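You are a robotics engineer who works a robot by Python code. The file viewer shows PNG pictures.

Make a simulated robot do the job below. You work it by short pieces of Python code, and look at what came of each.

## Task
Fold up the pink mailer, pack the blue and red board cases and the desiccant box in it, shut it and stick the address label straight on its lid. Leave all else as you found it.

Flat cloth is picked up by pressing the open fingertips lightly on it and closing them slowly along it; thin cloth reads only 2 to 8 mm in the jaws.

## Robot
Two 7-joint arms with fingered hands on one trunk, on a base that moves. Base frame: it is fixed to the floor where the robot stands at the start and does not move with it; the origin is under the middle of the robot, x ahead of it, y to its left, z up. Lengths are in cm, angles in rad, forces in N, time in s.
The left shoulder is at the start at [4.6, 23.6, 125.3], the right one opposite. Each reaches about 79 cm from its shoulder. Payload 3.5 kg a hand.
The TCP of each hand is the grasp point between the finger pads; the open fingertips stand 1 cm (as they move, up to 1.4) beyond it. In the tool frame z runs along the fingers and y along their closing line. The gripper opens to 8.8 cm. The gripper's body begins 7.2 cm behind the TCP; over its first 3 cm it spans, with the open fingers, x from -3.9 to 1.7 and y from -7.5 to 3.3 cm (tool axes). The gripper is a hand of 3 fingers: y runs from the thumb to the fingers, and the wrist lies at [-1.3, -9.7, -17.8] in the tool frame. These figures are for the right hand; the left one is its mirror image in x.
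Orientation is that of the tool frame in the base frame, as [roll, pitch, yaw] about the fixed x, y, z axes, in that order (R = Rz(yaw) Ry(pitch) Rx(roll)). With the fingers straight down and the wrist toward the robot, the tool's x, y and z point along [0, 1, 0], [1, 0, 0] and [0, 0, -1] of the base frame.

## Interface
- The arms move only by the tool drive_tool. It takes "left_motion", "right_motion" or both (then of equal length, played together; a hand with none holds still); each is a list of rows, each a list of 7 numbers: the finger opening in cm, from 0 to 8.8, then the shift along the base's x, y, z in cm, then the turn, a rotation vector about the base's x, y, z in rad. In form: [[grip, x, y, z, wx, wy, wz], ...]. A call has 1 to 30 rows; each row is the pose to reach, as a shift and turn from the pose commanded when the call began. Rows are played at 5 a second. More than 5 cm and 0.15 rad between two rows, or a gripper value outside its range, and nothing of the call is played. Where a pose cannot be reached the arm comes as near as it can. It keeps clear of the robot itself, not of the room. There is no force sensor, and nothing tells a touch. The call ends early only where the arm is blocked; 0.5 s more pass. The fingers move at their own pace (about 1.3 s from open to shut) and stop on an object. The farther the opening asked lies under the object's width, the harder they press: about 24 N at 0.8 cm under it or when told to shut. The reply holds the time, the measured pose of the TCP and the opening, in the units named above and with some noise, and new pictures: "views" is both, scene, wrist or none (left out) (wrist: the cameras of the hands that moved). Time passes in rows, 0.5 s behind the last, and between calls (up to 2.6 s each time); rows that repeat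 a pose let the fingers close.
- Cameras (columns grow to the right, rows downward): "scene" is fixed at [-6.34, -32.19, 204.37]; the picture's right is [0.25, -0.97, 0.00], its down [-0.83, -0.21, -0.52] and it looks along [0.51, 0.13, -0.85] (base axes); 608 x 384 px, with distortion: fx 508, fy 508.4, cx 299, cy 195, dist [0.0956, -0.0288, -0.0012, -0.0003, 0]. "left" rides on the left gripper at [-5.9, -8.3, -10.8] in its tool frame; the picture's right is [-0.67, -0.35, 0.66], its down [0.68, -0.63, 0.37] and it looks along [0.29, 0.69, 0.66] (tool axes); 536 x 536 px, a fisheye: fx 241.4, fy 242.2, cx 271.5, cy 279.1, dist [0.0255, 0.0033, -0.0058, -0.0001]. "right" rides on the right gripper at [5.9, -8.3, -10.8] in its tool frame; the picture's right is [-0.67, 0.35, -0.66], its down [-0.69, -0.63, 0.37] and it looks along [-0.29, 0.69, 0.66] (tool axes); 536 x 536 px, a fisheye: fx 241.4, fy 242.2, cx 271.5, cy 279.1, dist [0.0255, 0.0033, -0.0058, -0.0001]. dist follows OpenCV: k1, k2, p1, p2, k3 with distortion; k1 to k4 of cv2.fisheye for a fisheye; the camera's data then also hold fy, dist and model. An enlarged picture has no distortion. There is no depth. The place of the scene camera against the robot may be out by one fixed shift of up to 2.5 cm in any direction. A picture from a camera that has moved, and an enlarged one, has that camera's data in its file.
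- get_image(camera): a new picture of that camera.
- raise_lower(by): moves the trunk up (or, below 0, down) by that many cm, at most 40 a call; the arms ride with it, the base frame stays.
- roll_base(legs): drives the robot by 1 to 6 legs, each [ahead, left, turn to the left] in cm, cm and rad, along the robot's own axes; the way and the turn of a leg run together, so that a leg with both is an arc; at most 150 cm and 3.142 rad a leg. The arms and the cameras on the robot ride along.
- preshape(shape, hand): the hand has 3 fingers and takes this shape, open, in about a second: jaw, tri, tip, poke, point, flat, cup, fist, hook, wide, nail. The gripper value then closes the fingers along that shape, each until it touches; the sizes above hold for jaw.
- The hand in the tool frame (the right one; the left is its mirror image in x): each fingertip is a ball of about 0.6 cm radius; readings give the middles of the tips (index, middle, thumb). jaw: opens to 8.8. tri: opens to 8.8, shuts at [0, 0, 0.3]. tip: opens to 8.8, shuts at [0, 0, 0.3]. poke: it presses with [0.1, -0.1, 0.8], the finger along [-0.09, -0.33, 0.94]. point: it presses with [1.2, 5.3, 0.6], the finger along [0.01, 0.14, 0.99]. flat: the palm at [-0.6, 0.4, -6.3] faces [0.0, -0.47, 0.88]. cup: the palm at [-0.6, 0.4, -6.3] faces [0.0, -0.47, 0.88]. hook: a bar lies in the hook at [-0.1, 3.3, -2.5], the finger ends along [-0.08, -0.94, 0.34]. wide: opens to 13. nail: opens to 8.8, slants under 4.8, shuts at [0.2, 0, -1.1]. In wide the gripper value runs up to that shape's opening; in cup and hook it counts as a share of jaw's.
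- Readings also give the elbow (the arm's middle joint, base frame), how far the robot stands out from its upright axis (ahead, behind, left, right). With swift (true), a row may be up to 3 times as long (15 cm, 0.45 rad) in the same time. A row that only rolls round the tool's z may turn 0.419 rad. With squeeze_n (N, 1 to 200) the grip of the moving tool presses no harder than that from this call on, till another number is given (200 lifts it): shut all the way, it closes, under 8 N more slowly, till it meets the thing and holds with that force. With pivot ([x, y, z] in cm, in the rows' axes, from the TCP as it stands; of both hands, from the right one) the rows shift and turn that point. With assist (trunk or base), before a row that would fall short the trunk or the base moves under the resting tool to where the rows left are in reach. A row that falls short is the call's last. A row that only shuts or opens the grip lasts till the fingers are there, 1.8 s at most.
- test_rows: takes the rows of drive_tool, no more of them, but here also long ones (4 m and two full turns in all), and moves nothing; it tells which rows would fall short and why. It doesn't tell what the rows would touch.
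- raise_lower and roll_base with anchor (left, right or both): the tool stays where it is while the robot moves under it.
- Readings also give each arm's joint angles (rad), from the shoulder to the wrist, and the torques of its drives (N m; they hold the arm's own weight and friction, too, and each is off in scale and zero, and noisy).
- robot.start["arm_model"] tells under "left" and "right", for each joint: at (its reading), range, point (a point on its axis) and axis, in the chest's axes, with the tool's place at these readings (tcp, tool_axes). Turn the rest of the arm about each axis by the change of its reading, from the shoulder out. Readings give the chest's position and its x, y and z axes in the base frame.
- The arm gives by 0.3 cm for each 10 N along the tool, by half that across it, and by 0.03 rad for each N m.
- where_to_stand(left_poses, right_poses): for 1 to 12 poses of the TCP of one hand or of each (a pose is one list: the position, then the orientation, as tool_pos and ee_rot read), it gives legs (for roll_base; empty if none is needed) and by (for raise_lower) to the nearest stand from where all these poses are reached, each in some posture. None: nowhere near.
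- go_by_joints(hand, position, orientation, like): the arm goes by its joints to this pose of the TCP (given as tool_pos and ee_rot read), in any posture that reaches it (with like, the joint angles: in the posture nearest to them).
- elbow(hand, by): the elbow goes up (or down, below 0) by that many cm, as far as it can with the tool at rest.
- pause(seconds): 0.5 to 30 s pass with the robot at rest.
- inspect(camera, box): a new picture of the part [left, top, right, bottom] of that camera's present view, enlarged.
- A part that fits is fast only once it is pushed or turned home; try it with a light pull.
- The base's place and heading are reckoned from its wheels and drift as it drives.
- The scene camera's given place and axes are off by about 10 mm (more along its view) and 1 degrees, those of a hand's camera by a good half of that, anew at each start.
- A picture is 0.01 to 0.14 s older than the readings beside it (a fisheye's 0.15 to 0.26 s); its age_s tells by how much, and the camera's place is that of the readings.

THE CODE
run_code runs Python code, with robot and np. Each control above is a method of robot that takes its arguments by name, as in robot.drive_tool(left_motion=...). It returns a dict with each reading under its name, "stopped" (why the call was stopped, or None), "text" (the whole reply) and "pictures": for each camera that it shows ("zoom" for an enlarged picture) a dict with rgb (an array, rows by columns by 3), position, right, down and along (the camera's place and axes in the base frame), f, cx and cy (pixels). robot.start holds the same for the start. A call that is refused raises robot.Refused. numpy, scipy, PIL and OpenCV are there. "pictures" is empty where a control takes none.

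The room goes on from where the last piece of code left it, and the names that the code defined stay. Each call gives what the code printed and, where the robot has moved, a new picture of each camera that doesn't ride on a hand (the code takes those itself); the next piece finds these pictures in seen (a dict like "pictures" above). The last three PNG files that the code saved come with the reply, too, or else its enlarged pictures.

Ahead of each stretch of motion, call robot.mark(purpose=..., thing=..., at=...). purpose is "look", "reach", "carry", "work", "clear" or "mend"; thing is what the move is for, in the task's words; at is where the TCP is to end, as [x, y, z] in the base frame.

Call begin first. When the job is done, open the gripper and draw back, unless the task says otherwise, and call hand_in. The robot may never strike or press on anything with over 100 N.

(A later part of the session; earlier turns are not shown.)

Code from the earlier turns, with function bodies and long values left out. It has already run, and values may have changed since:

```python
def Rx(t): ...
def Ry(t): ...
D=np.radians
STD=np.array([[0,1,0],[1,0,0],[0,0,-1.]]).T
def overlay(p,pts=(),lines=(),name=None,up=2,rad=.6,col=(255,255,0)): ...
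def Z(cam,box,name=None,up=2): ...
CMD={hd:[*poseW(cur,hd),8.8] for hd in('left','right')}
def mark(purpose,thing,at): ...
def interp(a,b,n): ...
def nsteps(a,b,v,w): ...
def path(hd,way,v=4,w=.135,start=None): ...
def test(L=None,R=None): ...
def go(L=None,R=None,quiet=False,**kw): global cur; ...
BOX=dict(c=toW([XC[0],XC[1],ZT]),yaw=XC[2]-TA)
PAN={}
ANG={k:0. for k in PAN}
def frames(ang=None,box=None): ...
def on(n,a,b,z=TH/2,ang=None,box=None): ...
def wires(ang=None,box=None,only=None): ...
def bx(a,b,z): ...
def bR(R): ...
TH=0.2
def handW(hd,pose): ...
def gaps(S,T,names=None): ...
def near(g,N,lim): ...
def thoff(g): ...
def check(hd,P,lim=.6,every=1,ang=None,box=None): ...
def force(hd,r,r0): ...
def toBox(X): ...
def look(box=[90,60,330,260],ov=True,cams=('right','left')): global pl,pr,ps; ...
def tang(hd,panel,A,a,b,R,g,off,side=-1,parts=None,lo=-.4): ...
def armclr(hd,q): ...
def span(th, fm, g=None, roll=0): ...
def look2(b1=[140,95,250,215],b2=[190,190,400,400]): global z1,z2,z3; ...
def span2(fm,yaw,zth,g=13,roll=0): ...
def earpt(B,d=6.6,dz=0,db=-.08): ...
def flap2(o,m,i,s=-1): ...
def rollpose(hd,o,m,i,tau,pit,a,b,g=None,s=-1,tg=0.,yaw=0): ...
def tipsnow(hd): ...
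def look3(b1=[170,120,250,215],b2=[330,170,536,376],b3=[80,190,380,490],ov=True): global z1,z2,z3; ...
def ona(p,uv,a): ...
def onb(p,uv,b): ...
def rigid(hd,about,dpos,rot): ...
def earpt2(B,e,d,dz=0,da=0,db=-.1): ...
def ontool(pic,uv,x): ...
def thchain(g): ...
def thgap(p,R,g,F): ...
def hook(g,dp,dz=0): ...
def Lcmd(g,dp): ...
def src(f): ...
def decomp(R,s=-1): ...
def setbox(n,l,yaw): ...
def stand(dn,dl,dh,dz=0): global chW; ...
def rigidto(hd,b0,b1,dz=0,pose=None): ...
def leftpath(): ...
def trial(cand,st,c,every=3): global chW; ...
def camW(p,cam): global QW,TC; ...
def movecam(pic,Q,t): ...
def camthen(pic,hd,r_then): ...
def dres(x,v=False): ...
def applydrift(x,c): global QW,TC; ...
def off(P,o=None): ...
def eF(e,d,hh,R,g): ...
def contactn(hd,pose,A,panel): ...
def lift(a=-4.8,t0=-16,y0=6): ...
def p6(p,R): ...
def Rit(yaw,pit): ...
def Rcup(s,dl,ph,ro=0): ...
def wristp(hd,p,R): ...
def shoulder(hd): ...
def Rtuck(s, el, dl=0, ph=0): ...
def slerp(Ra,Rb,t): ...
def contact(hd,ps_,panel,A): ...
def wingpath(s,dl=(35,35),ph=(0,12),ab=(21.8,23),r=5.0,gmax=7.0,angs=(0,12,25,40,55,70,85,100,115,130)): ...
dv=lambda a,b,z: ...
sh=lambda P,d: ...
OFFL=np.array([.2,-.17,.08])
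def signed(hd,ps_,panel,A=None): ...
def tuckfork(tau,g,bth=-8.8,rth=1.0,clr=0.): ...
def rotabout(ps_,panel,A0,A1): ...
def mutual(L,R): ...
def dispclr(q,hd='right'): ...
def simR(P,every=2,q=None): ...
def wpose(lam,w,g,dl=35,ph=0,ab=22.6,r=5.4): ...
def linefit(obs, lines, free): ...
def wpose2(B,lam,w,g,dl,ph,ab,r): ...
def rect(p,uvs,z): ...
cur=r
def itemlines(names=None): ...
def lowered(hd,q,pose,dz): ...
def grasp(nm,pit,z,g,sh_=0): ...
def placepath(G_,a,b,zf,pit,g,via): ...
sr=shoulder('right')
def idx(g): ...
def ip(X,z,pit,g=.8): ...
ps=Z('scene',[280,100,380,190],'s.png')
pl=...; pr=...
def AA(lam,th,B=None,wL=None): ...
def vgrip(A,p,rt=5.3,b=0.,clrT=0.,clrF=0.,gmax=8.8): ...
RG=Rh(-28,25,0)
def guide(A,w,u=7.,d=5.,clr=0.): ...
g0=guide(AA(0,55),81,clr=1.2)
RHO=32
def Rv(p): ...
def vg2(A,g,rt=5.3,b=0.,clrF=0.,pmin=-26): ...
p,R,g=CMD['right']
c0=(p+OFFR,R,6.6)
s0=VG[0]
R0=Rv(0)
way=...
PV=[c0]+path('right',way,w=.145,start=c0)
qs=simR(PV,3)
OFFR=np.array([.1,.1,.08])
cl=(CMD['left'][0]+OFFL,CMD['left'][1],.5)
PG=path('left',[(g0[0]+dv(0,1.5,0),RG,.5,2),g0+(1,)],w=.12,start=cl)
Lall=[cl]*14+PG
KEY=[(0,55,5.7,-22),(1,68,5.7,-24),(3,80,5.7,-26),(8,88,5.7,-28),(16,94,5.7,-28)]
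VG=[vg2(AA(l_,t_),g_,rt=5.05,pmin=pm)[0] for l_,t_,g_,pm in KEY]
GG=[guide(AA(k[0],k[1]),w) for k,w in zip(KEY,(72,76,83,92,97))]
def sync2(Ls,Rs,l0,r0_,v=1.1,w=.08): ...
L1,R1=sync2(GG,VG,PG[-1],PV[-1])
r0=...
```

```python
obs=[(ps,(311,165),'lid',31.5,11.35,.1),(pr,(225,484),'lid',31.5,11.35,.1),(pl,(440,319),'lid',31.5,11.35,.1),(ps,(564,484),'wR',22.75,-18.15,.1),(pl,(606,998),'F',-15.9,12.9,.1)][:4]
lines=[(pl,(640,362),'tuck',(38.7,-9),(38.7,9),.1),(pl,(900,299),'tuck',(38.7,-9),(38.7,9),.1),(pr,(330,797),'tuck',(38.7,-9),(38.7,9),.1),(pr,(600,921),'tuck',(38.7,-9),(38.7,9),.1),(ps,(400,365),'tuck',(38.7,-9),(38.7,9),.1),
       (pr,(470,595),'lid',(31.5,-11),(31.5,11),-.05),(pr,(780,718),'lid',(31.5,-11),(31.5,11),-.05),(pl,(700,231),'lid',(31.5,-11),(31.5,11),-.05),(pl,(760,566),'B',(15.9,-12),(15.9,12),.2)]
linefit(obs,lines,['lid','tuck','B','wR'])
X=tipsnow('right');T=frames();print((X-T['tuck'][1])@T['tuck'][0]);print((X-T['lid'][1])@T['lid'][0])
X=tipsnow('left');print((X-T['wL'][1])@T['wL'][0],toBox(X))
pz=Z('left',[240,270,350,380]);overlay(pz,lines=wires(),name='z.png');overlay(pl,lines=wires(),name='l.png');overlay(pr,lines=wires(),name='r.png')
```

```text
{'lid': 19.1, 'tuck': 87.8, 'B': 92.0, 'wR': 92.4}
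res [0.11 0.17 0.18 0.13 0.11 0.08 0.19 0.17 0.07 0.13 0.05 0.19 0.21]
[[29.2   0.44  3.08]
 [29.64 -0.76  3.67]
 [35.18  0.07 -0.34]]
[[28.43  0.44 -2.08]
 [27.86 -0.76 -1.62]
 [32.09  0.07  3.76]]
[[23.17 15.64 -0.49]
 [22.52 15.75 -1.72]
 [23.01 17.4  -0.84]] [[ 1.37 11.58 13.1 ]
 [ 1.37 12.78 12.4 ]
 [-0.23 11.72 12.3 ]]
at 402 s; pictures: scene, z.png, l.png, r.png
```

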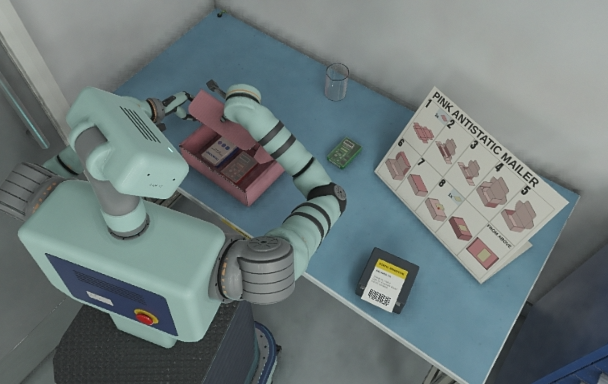

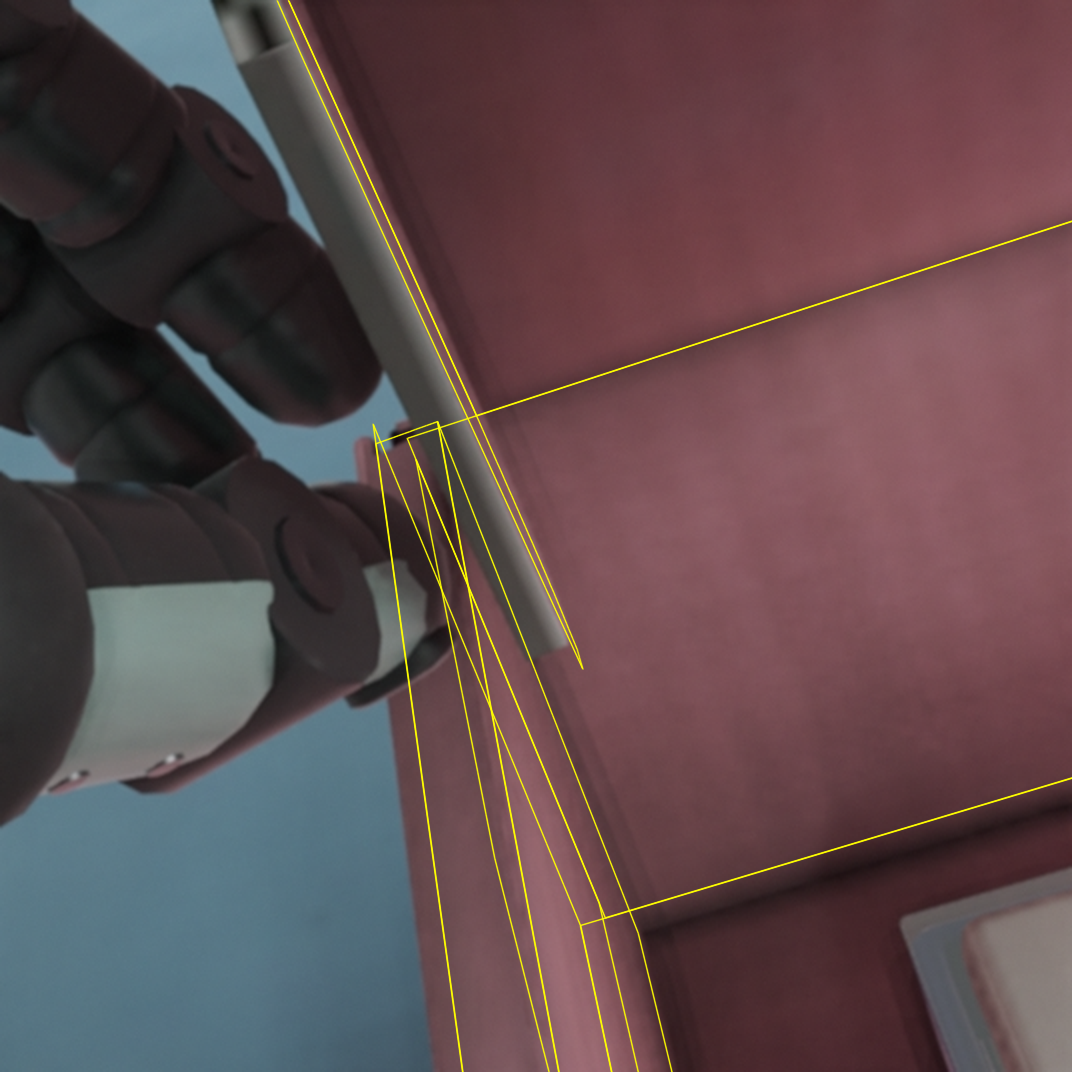

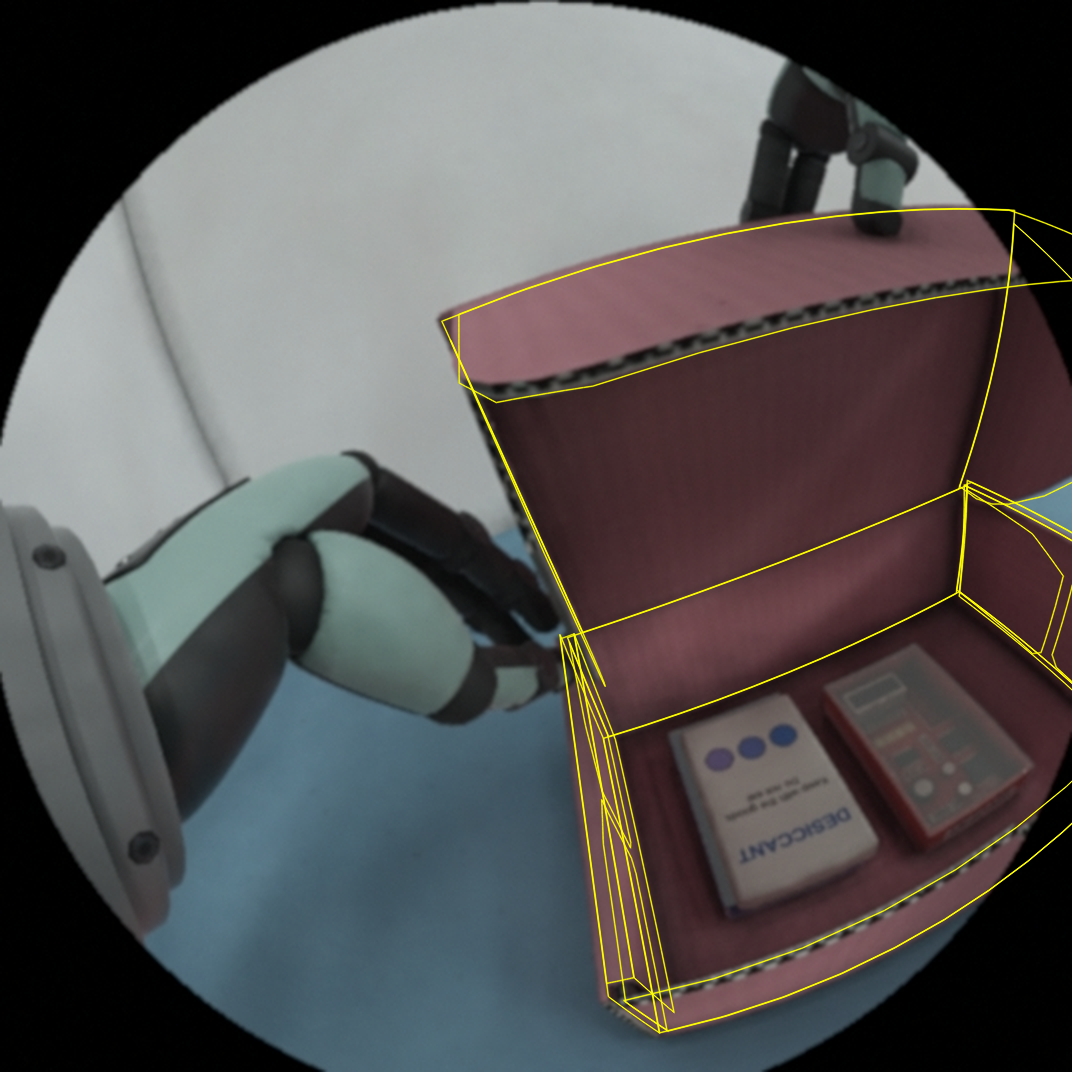

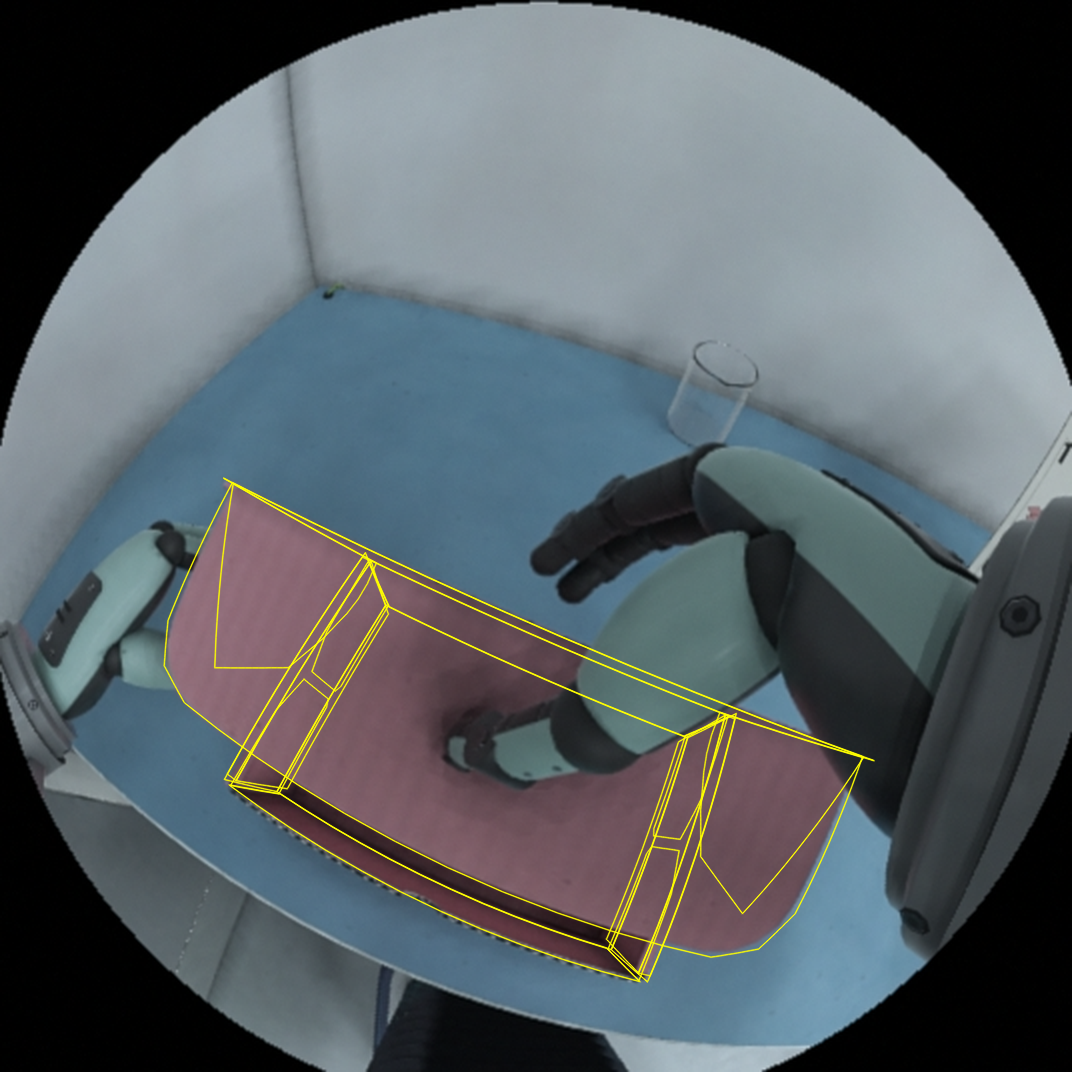

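```python
TP=np.array([35.2,.05,-.36])
def vg3(A,g,pmin=-30,clrF=0.,TP_=None):
    T=frames(A);lam=A['B']+A['lid']-90;X=T['tuck'][0]@(TP if TP_ is None else TP_)+T['tuck'][1]
    for p in np.arange(lam-5,pmin-.1,-.25):
        R=Rv(p);x=(X-R@thoff(g),R,g)
        S,N=handW('right',x);m=np.isin(N,['index','middle']);gp=gaps(S,T,['lid'])['lid']
        if gp[m].min()<=clrF: break
    i=np.where(m)[0][gp[m].argmin()];Y=(S[i,:3]-T['lid'][1])@T['lid'][0]
    return x,p,31.5-Y[0],gp[m].min()
KEY=[(25,90,5.3,-11),(30,92,4.9,-30),(36,95,4.9,-30),(42,97,4.9,-30)]
VG=[]
for l_,t_,g_,pm in KEY+[(50,101,4.9,-30),(58,105,4.9,-30),(66,105,4.9,-30),(74,101,4.9,-30)]:
    A=AA(l_,t_,92);x,p,d,gf=vg3(A,g_,pm,-.1);VG.append(x);S,N=handW('right',x);print(l_,t_,p,'d %.1f gap %.1f'%(d,gf),toBox(x[0]).round(1),'tip',toBox(on('tuck',38.6,0,0,A)).round(1),near(gaps(S,frames(A)),N,.5))
VG=VG[:4]
GG=[guide(AA(k[0],k[1],92),w,7.2,4.4) for k,w in zip(KEY,(97,97,96,95))];GG[-1]=(GG[-1][0]+dv(0,.9,.6),)+GG[-1][1:]
print([toBox(x[0]).round(1) for x in GG],toBox(CMD['left'][0]+OFFL))
L1,R1=sync2(GG,VG,(CMD['left'][0]+OFFL,RG,.5),(CMD['right'][0]+OFFR,CMD['right'][1],5.7));print(len(L1))
```

```text
25 90 -11.0 d 3.8 gap 0.6 [ 1.  -0.1 20.4] tip [-5.2  0.  19.1] tuck/thumb -0.2
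30 92 -10.75 d 4.1 gap -0.1 [-0.2 -0.1 19.4] tip [-6.  -0.  17.7] lid/middle -0.1 tuck/thumb -0.2
36 95 -4.5 d 4.3 gap -0.1 [-1.3 -0.1 18.3] tip [-6.7 -0.  15.9] lid/middle -0.1 tuck/thumb -0.2
42 97 1.5 d 4.4 gap -0.1 [-2.2 -0.1 17.2] tip [-7.3 -0.  14.1] lid/middle -0.1 tuck/thumb -0.2
50 101 9.5 d 4.7 gap -0.1 [-3.2 -0.1 15.5] tip [-7.6  0.  11.7] lid/middle -0.1 tuck/thumb -0.2
58 105 17.0 d 5.0 gap -0.1 [-3.9 -0.1 13.8] tip [-7.5 -0.   9.3] lid/middle -0.1 tuck/thumb -0.2
66 105 25.0 d 5.0 gap -0.1 [-4.7 -0.1 12. ] tip [-7.6 -0.   7.2] lid/middle -0.1 tuck/thumb -0.2
74 101 33.5 d 4.7 gap -0.1 [-5.4 -0.1 10.3] tip [-7.8 -0.   5.1] F/thumb 0.1 lid/middle -0.1 tuck/thumb -0.2
[array([ 0.1, 12.1, 12.2]), array([-0.3, 12.1, 11.6]), array([-0.7, 12.2, 10.8]), array([-1. , 13.1, 10.6])] [ 0.55 12.   12.91]
8
at 402 s; pictures: none, as the robot has not moved
```

```python
if test(L=off(L1),R=off(R1,OFFR)):
    mark('work','pink mailer (lid)',R1[-1][0])
    go(L=off(L1),R=off(R1,OFFR));print(force('right',cur,r0),force('left',cur,r0))
    ANG.update(AA(42,97,92,wL=92))
    look(box=[160,70,340,220])
```

```text
test 8 ['every row is in reach']
  msg ["left joints allow a turn about the tool's z of: [0.349, -1.571]", "right joints allow a turn about the tool's z of: [0.524, -5.236]"]
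t 403.7
  left W [ 14.96 -36.13  10.5 ] err [ 0.13 -0.18 -0.03] [-0.2 -0.5  0.1] open 0.57 elb [-28. -23.  14.] 
     q [0.265, 0.682, -0.25, 1.972, 0.983, -0.826, 0.723] tq [8.24, 4.64, 2.98, 4.1, 0.01, 0.4, 0.04]
  right W [ 12.82 -49.28  17.24] err [-0.11  0.03  0.14] [0.2 0.2 0.4] open 5.17 elb [  6. -85.  20.] 
     q [0.955, 0.335, -0.904, 2.047, 0.908, -2.059, 2.505] tq [8.31, 2.23, 4.39, 1.44, -0.25, -0.39, -0.29]
[ 0.14 -2.81  6.28] [ 3.39  1.36 -0.14]
at 404 s; pictures: scene, r.png, s.png, l.png
```

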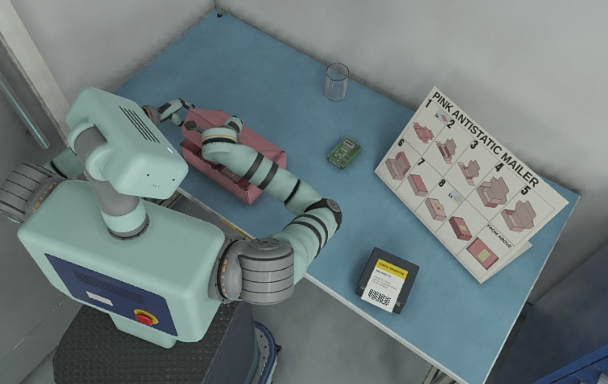

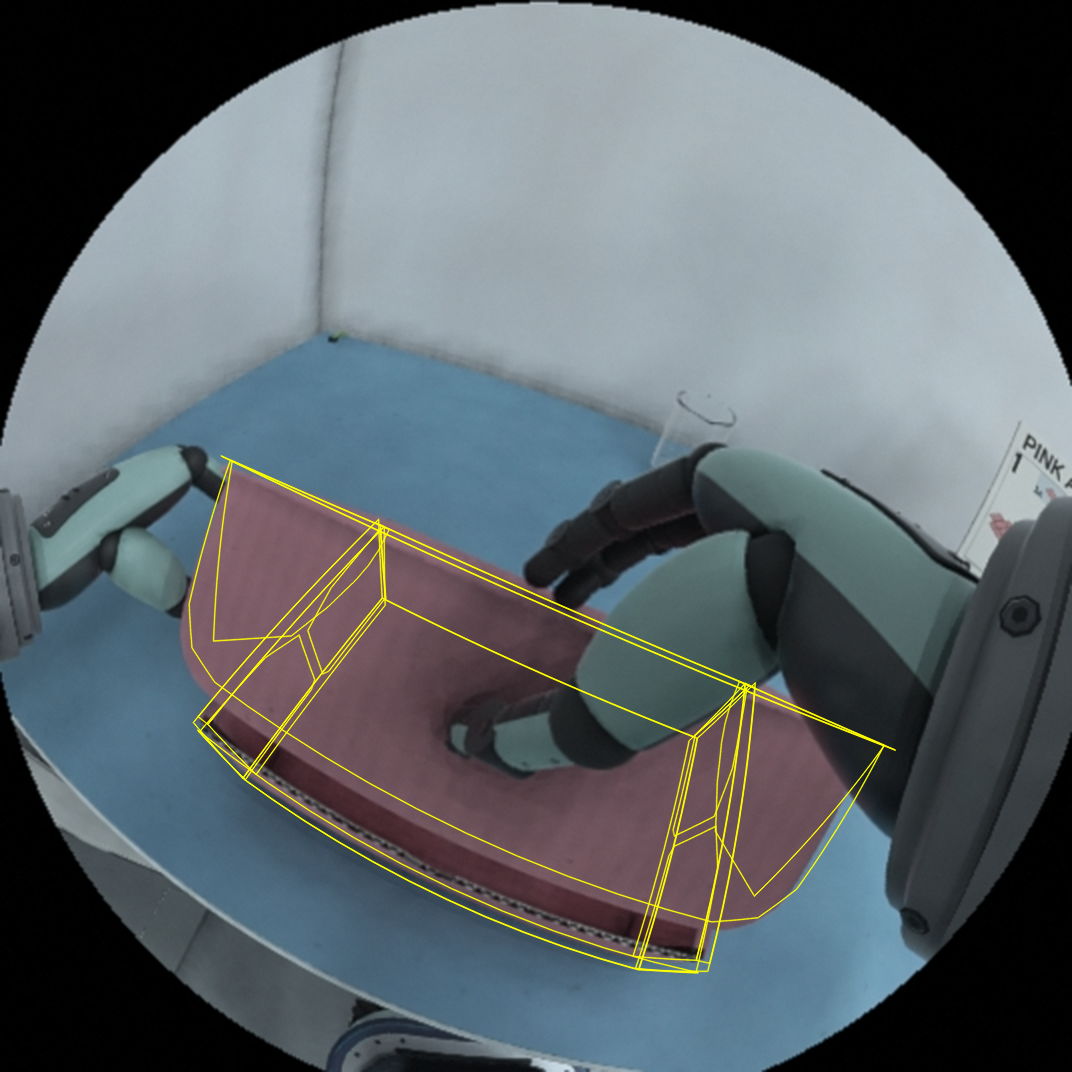

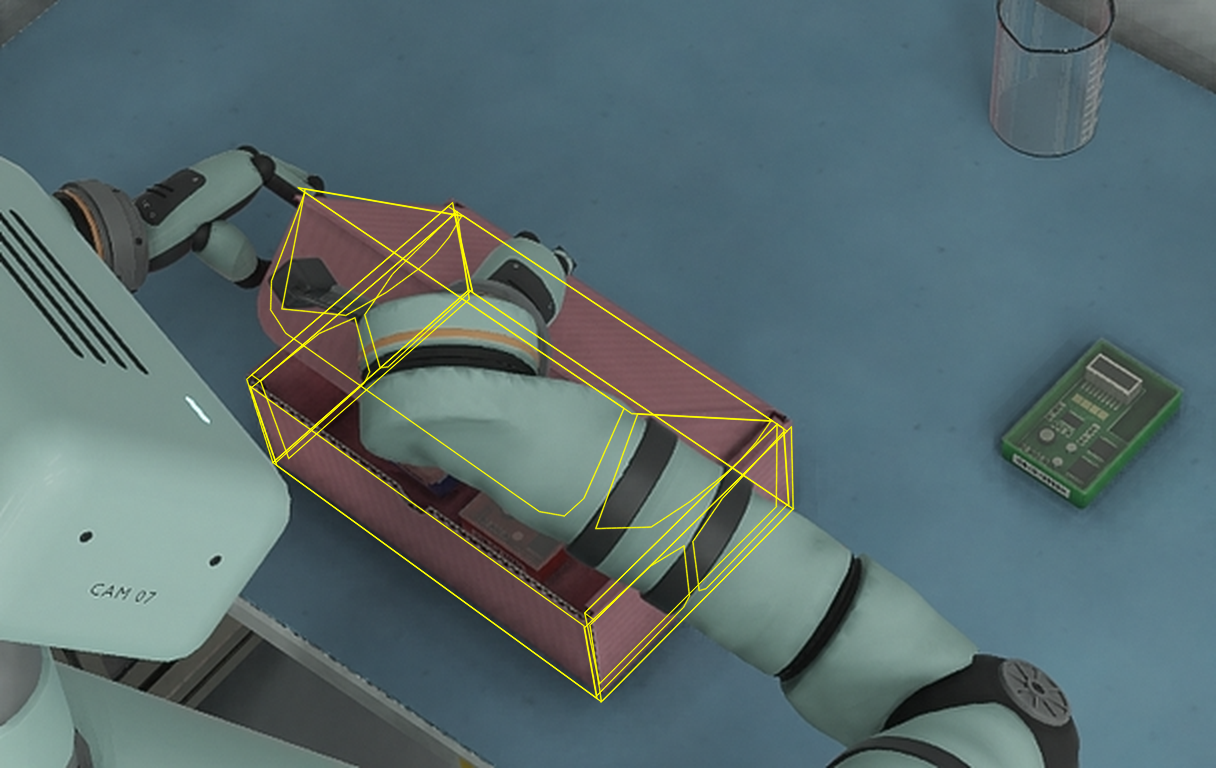

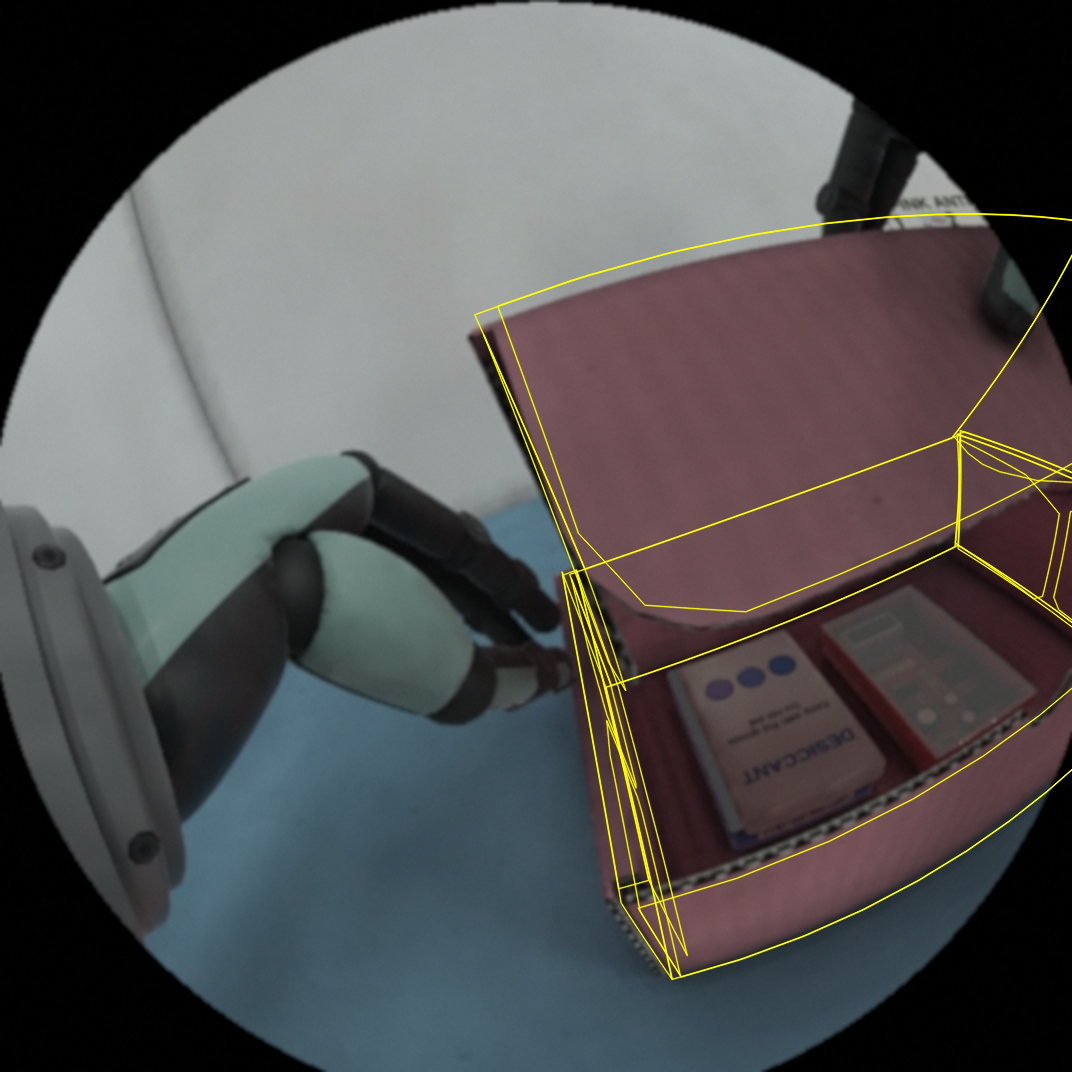

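```python
import inspect as _i
print(BOX, ANG)
look(box=[160,70,340,220])
```

```text
{'c': array([ 15.26, -49.28,   0.  ]), 'yaw': np.float64(-0.05602334173533793), 'pitch': 0, 'roll': 0} {'base': 0.0, 'F': np.float64(88.97095546782128), 'B': 92, 'lid': 40, 'tuck': 97, 'eBL': 90, 'eFL': 90, 'wL': 92, 'oL': 90, 'mL': 88, 'iL': 92, 'eBR': 90, 'eFR': 90, 'wR': np.float64(92.36028321973815), 'oR': 90, 'mR': 88, 'iR': 92}
at 404 s; pictures: r.png, s.png, l.png
```

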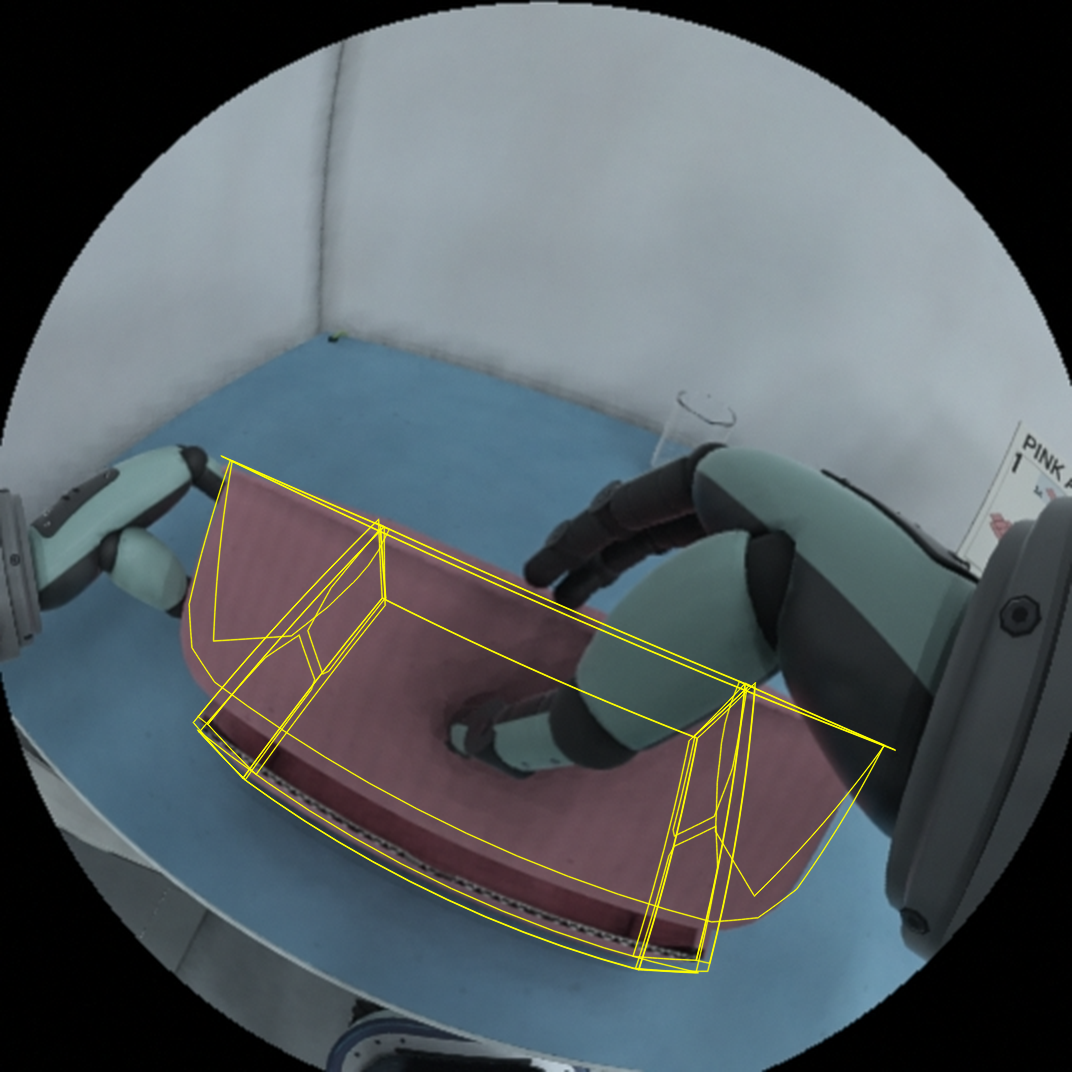

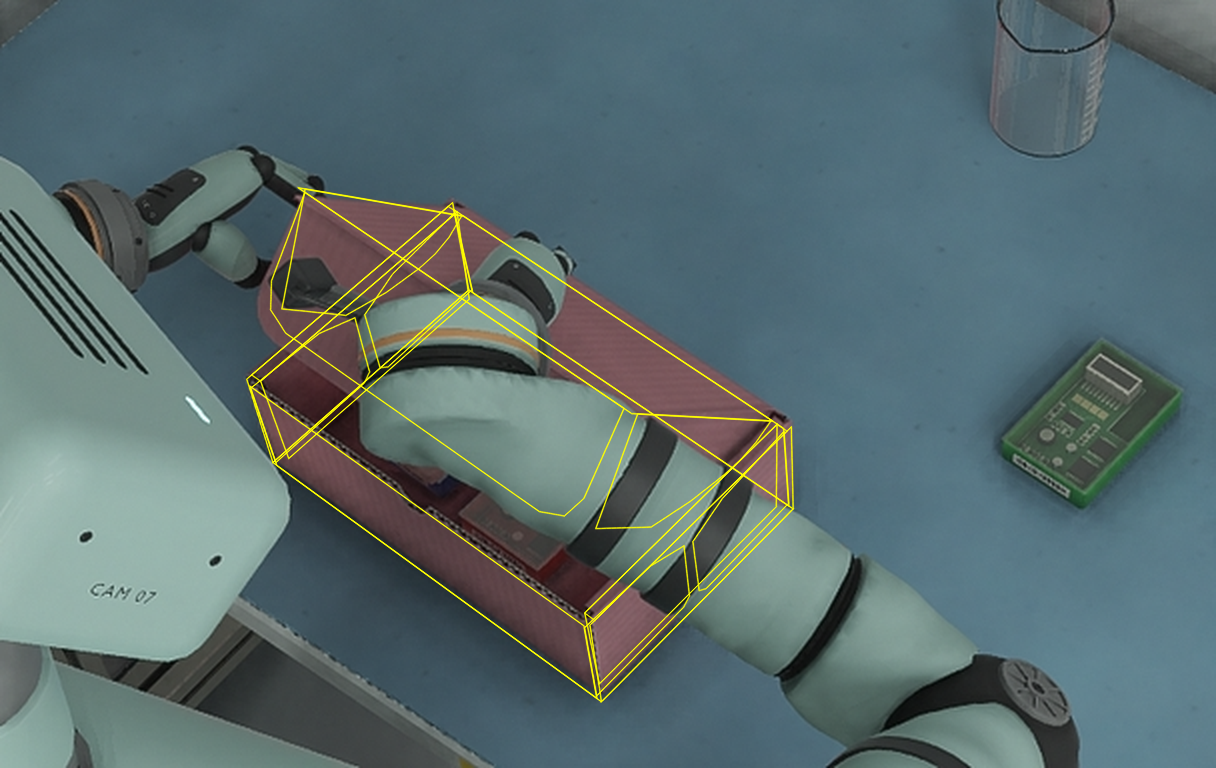

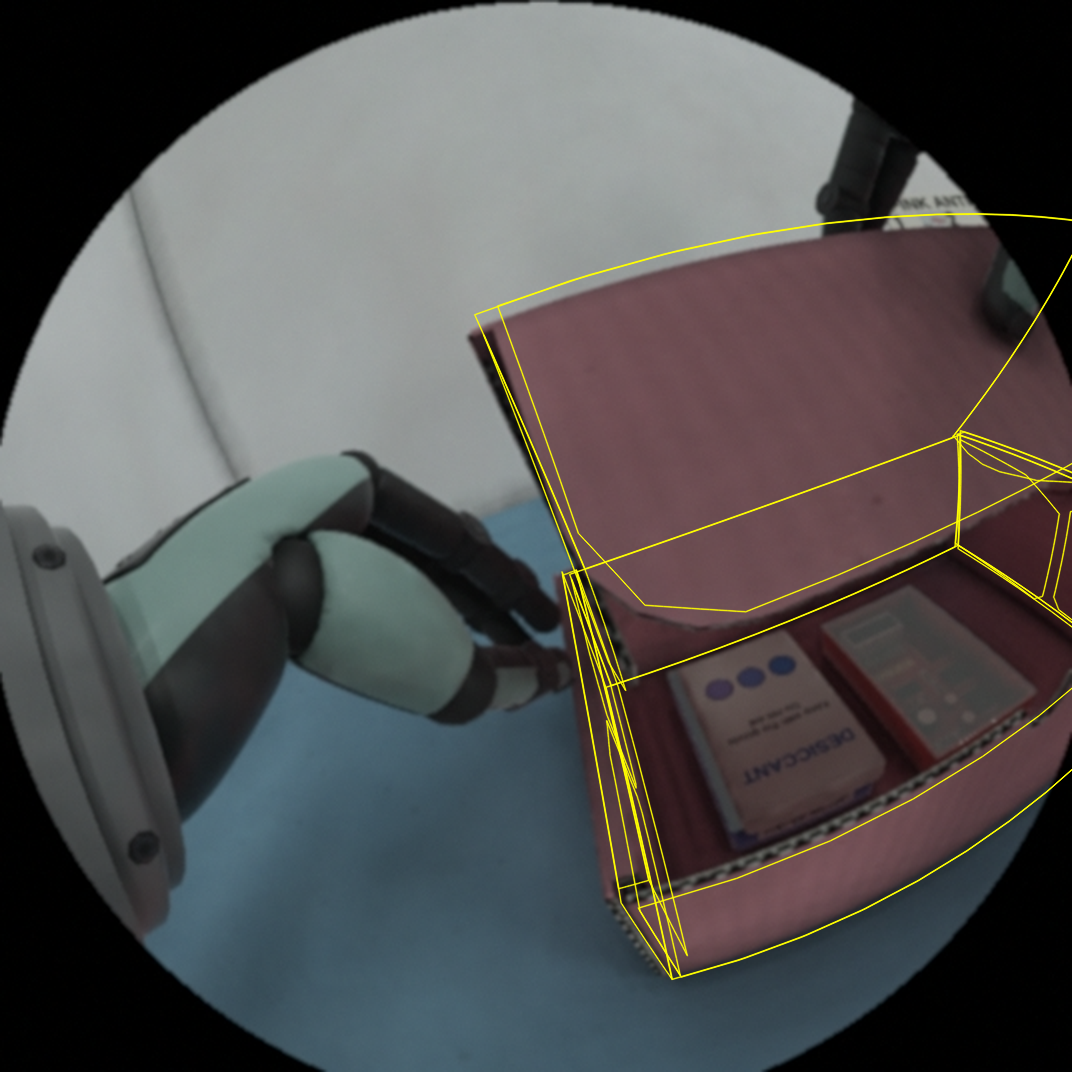

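```python
zl=Z('left',[380,200,536,380]);overlay(zl,name='a.png')
zl2=Z('left',[260,240,400,480]);overlay(zl2,name='b.png')
zs=Z('scene',[240,110,300,180]);overlay(zs,name='c.png')
```

```text
at 404 s; pictures: a.png, b.png, c.png
```

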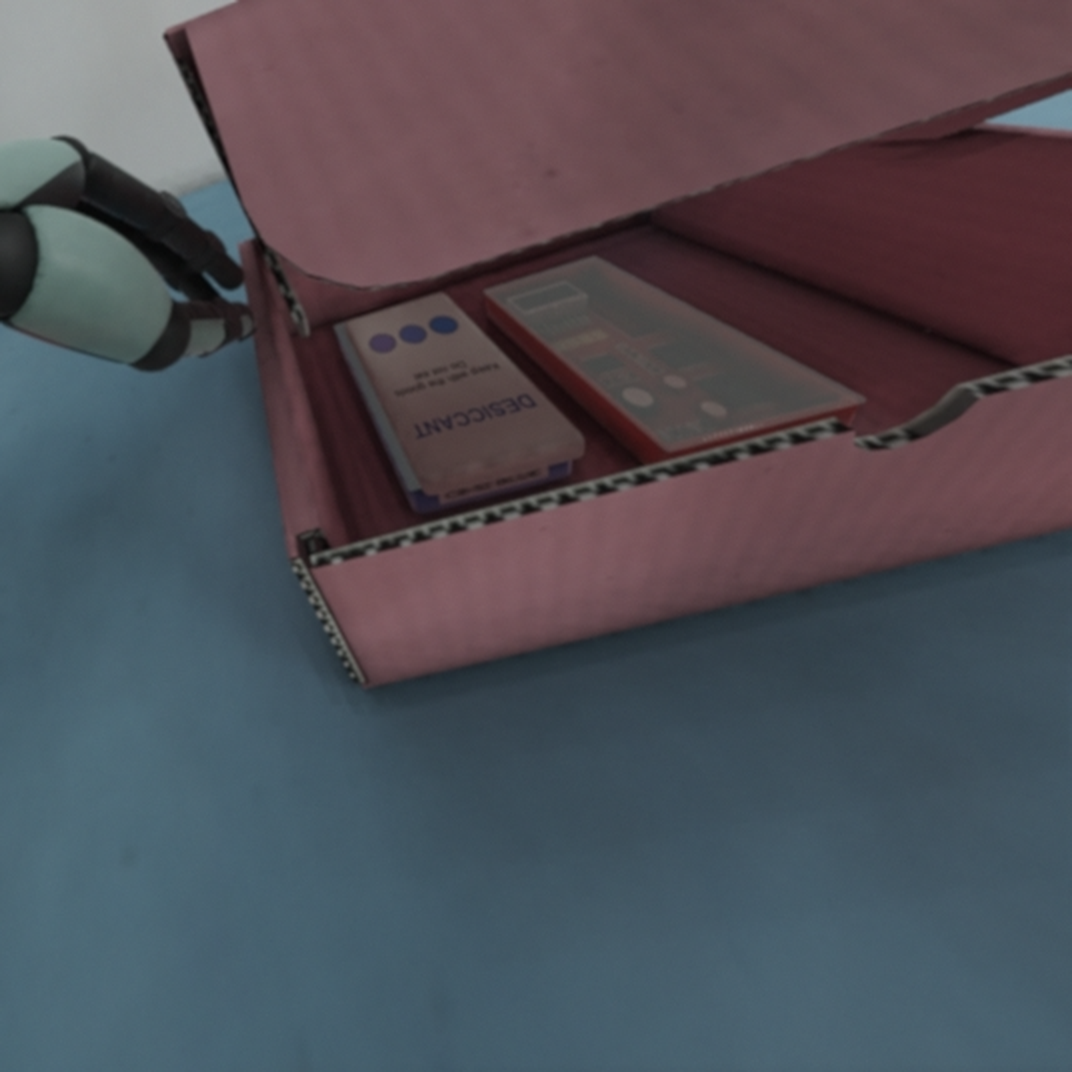

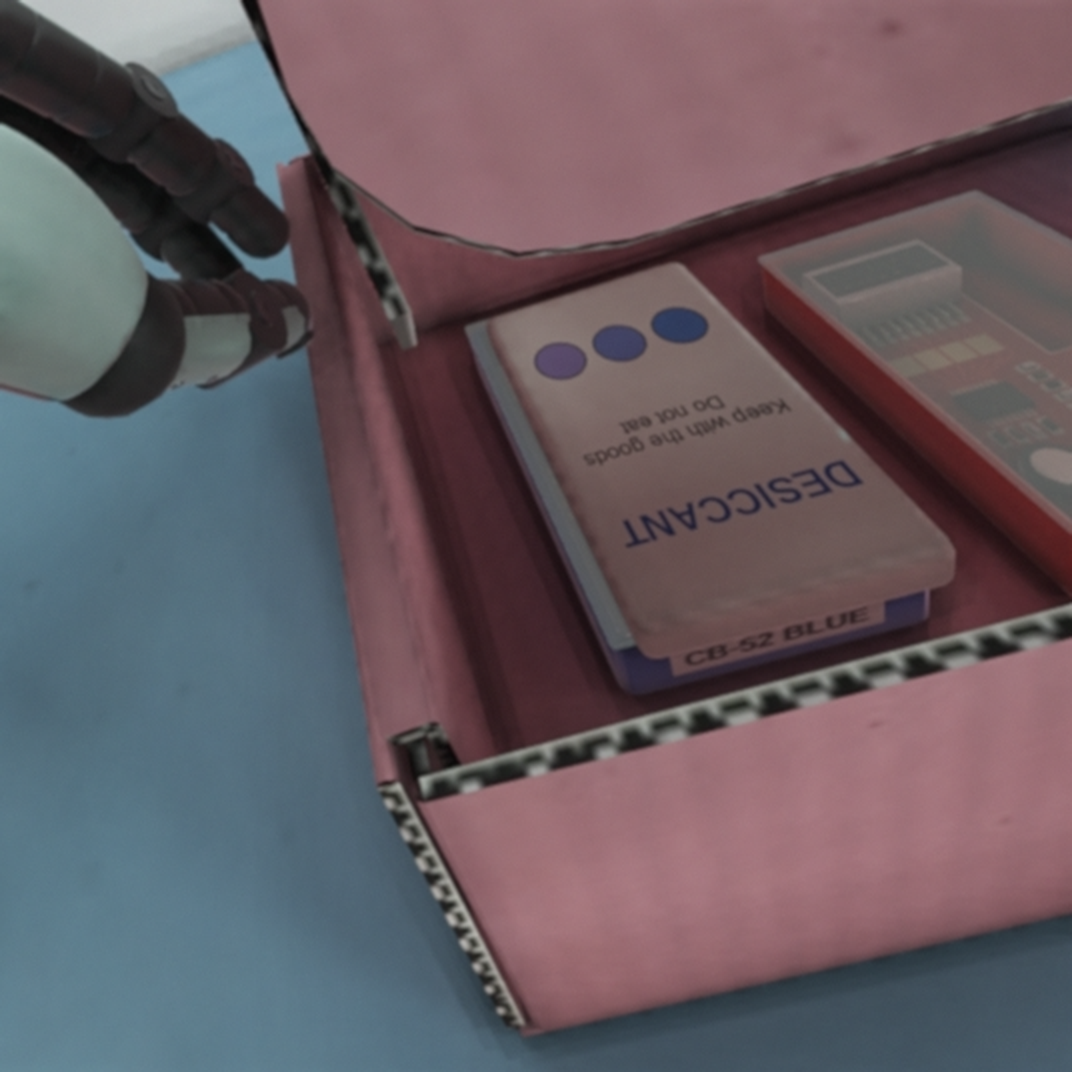

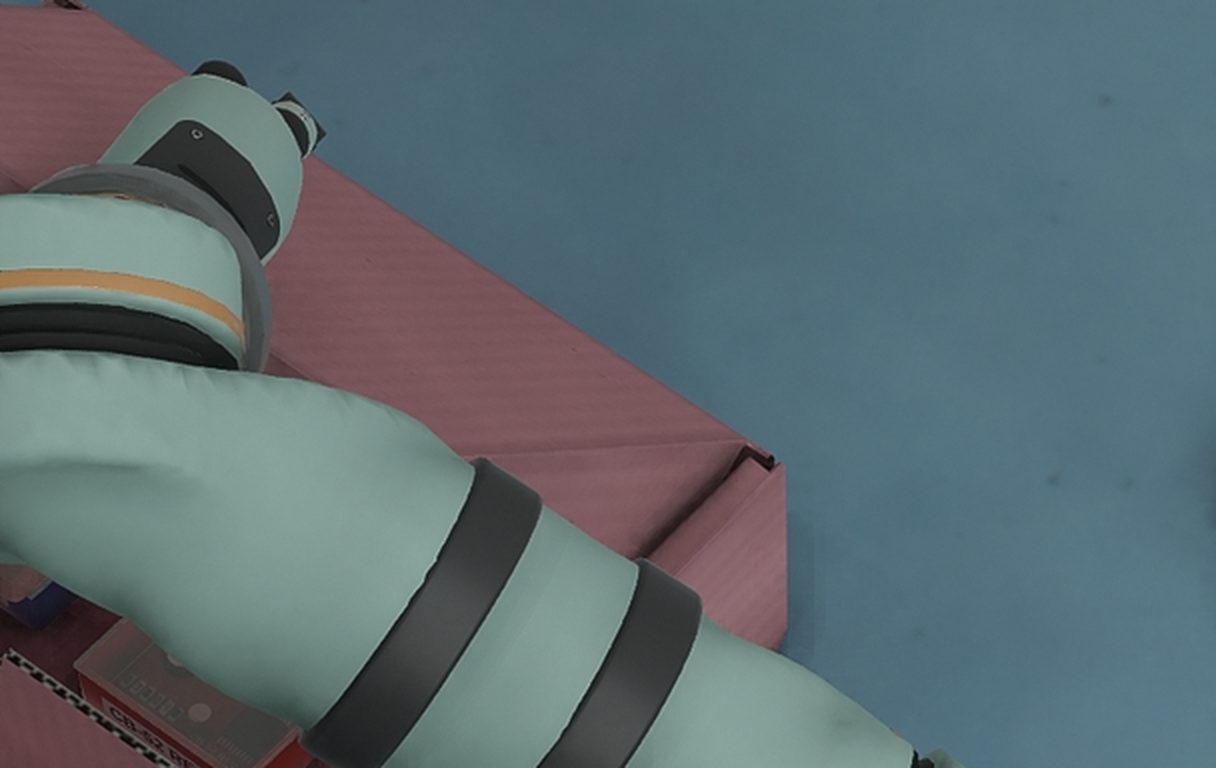

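```python
for n in('F','B','lid','tuck','wL','oL','oR','mL'): print(n,PAN[n]['poly'].round(2).tolist(),PAN[n]['h0'])
print(TH,RHO,TP)
look(box=[160,70,340,220],ov=False)
```

```text
F [[-8.17, -12.28], [-15.8, -12.28], [-15.8, 12.28], [-8.17, 12.28]] [-8.17  0.    0.1 ]
B [[8.17, -12.28], [15.9, -12.28], [15.9, 12.28], [8.17, 12.28]] [8.17 0.   0.1 ]
lid [[15.9, -11.5], [31.5, -11.5], [31.5, 11.5], [15.9, 11.5]] [15.9  0.   0.1]
tuck [[31.5, -11.0], [36.7, -11.0], [38.1, -10.4], [38.7, -9.0], [38.7, 9.0], [38.1, 10.4], [36.7, 11.0], [31.5, 11.0]] [31.5  0.   0.1]
wL [[16.1, 11.5], [16.4, 12.9], [17.0, 14.0], [17.9, 15.0], [20.0, 16.7], [22.75, 18.33], [28.55, 18.33], [30.9, 11.5]] [ 0.  11.5  0.1]
oL [[-8.17, 12.6], [-8.17, 20.45], [8.17, 20.45], [8.17, 12.6]] [ 0.  12.6  0.1]
oR [[-8.17, -12.6], [-8.17, -20.45], [8.17, -20.45], [8.17, -12.6]] [  0.  -12.6   0.1]
mL [[-7.8, 20.45], [-7.8, 21.15], [7.8, 21.15], [7.8, 20.45]] [ 0.   20.45  0.1 ]
0.2 32 [35.2   0.05 -0.36]
at 404 s; pictures: r.png, s.png, l.png
```

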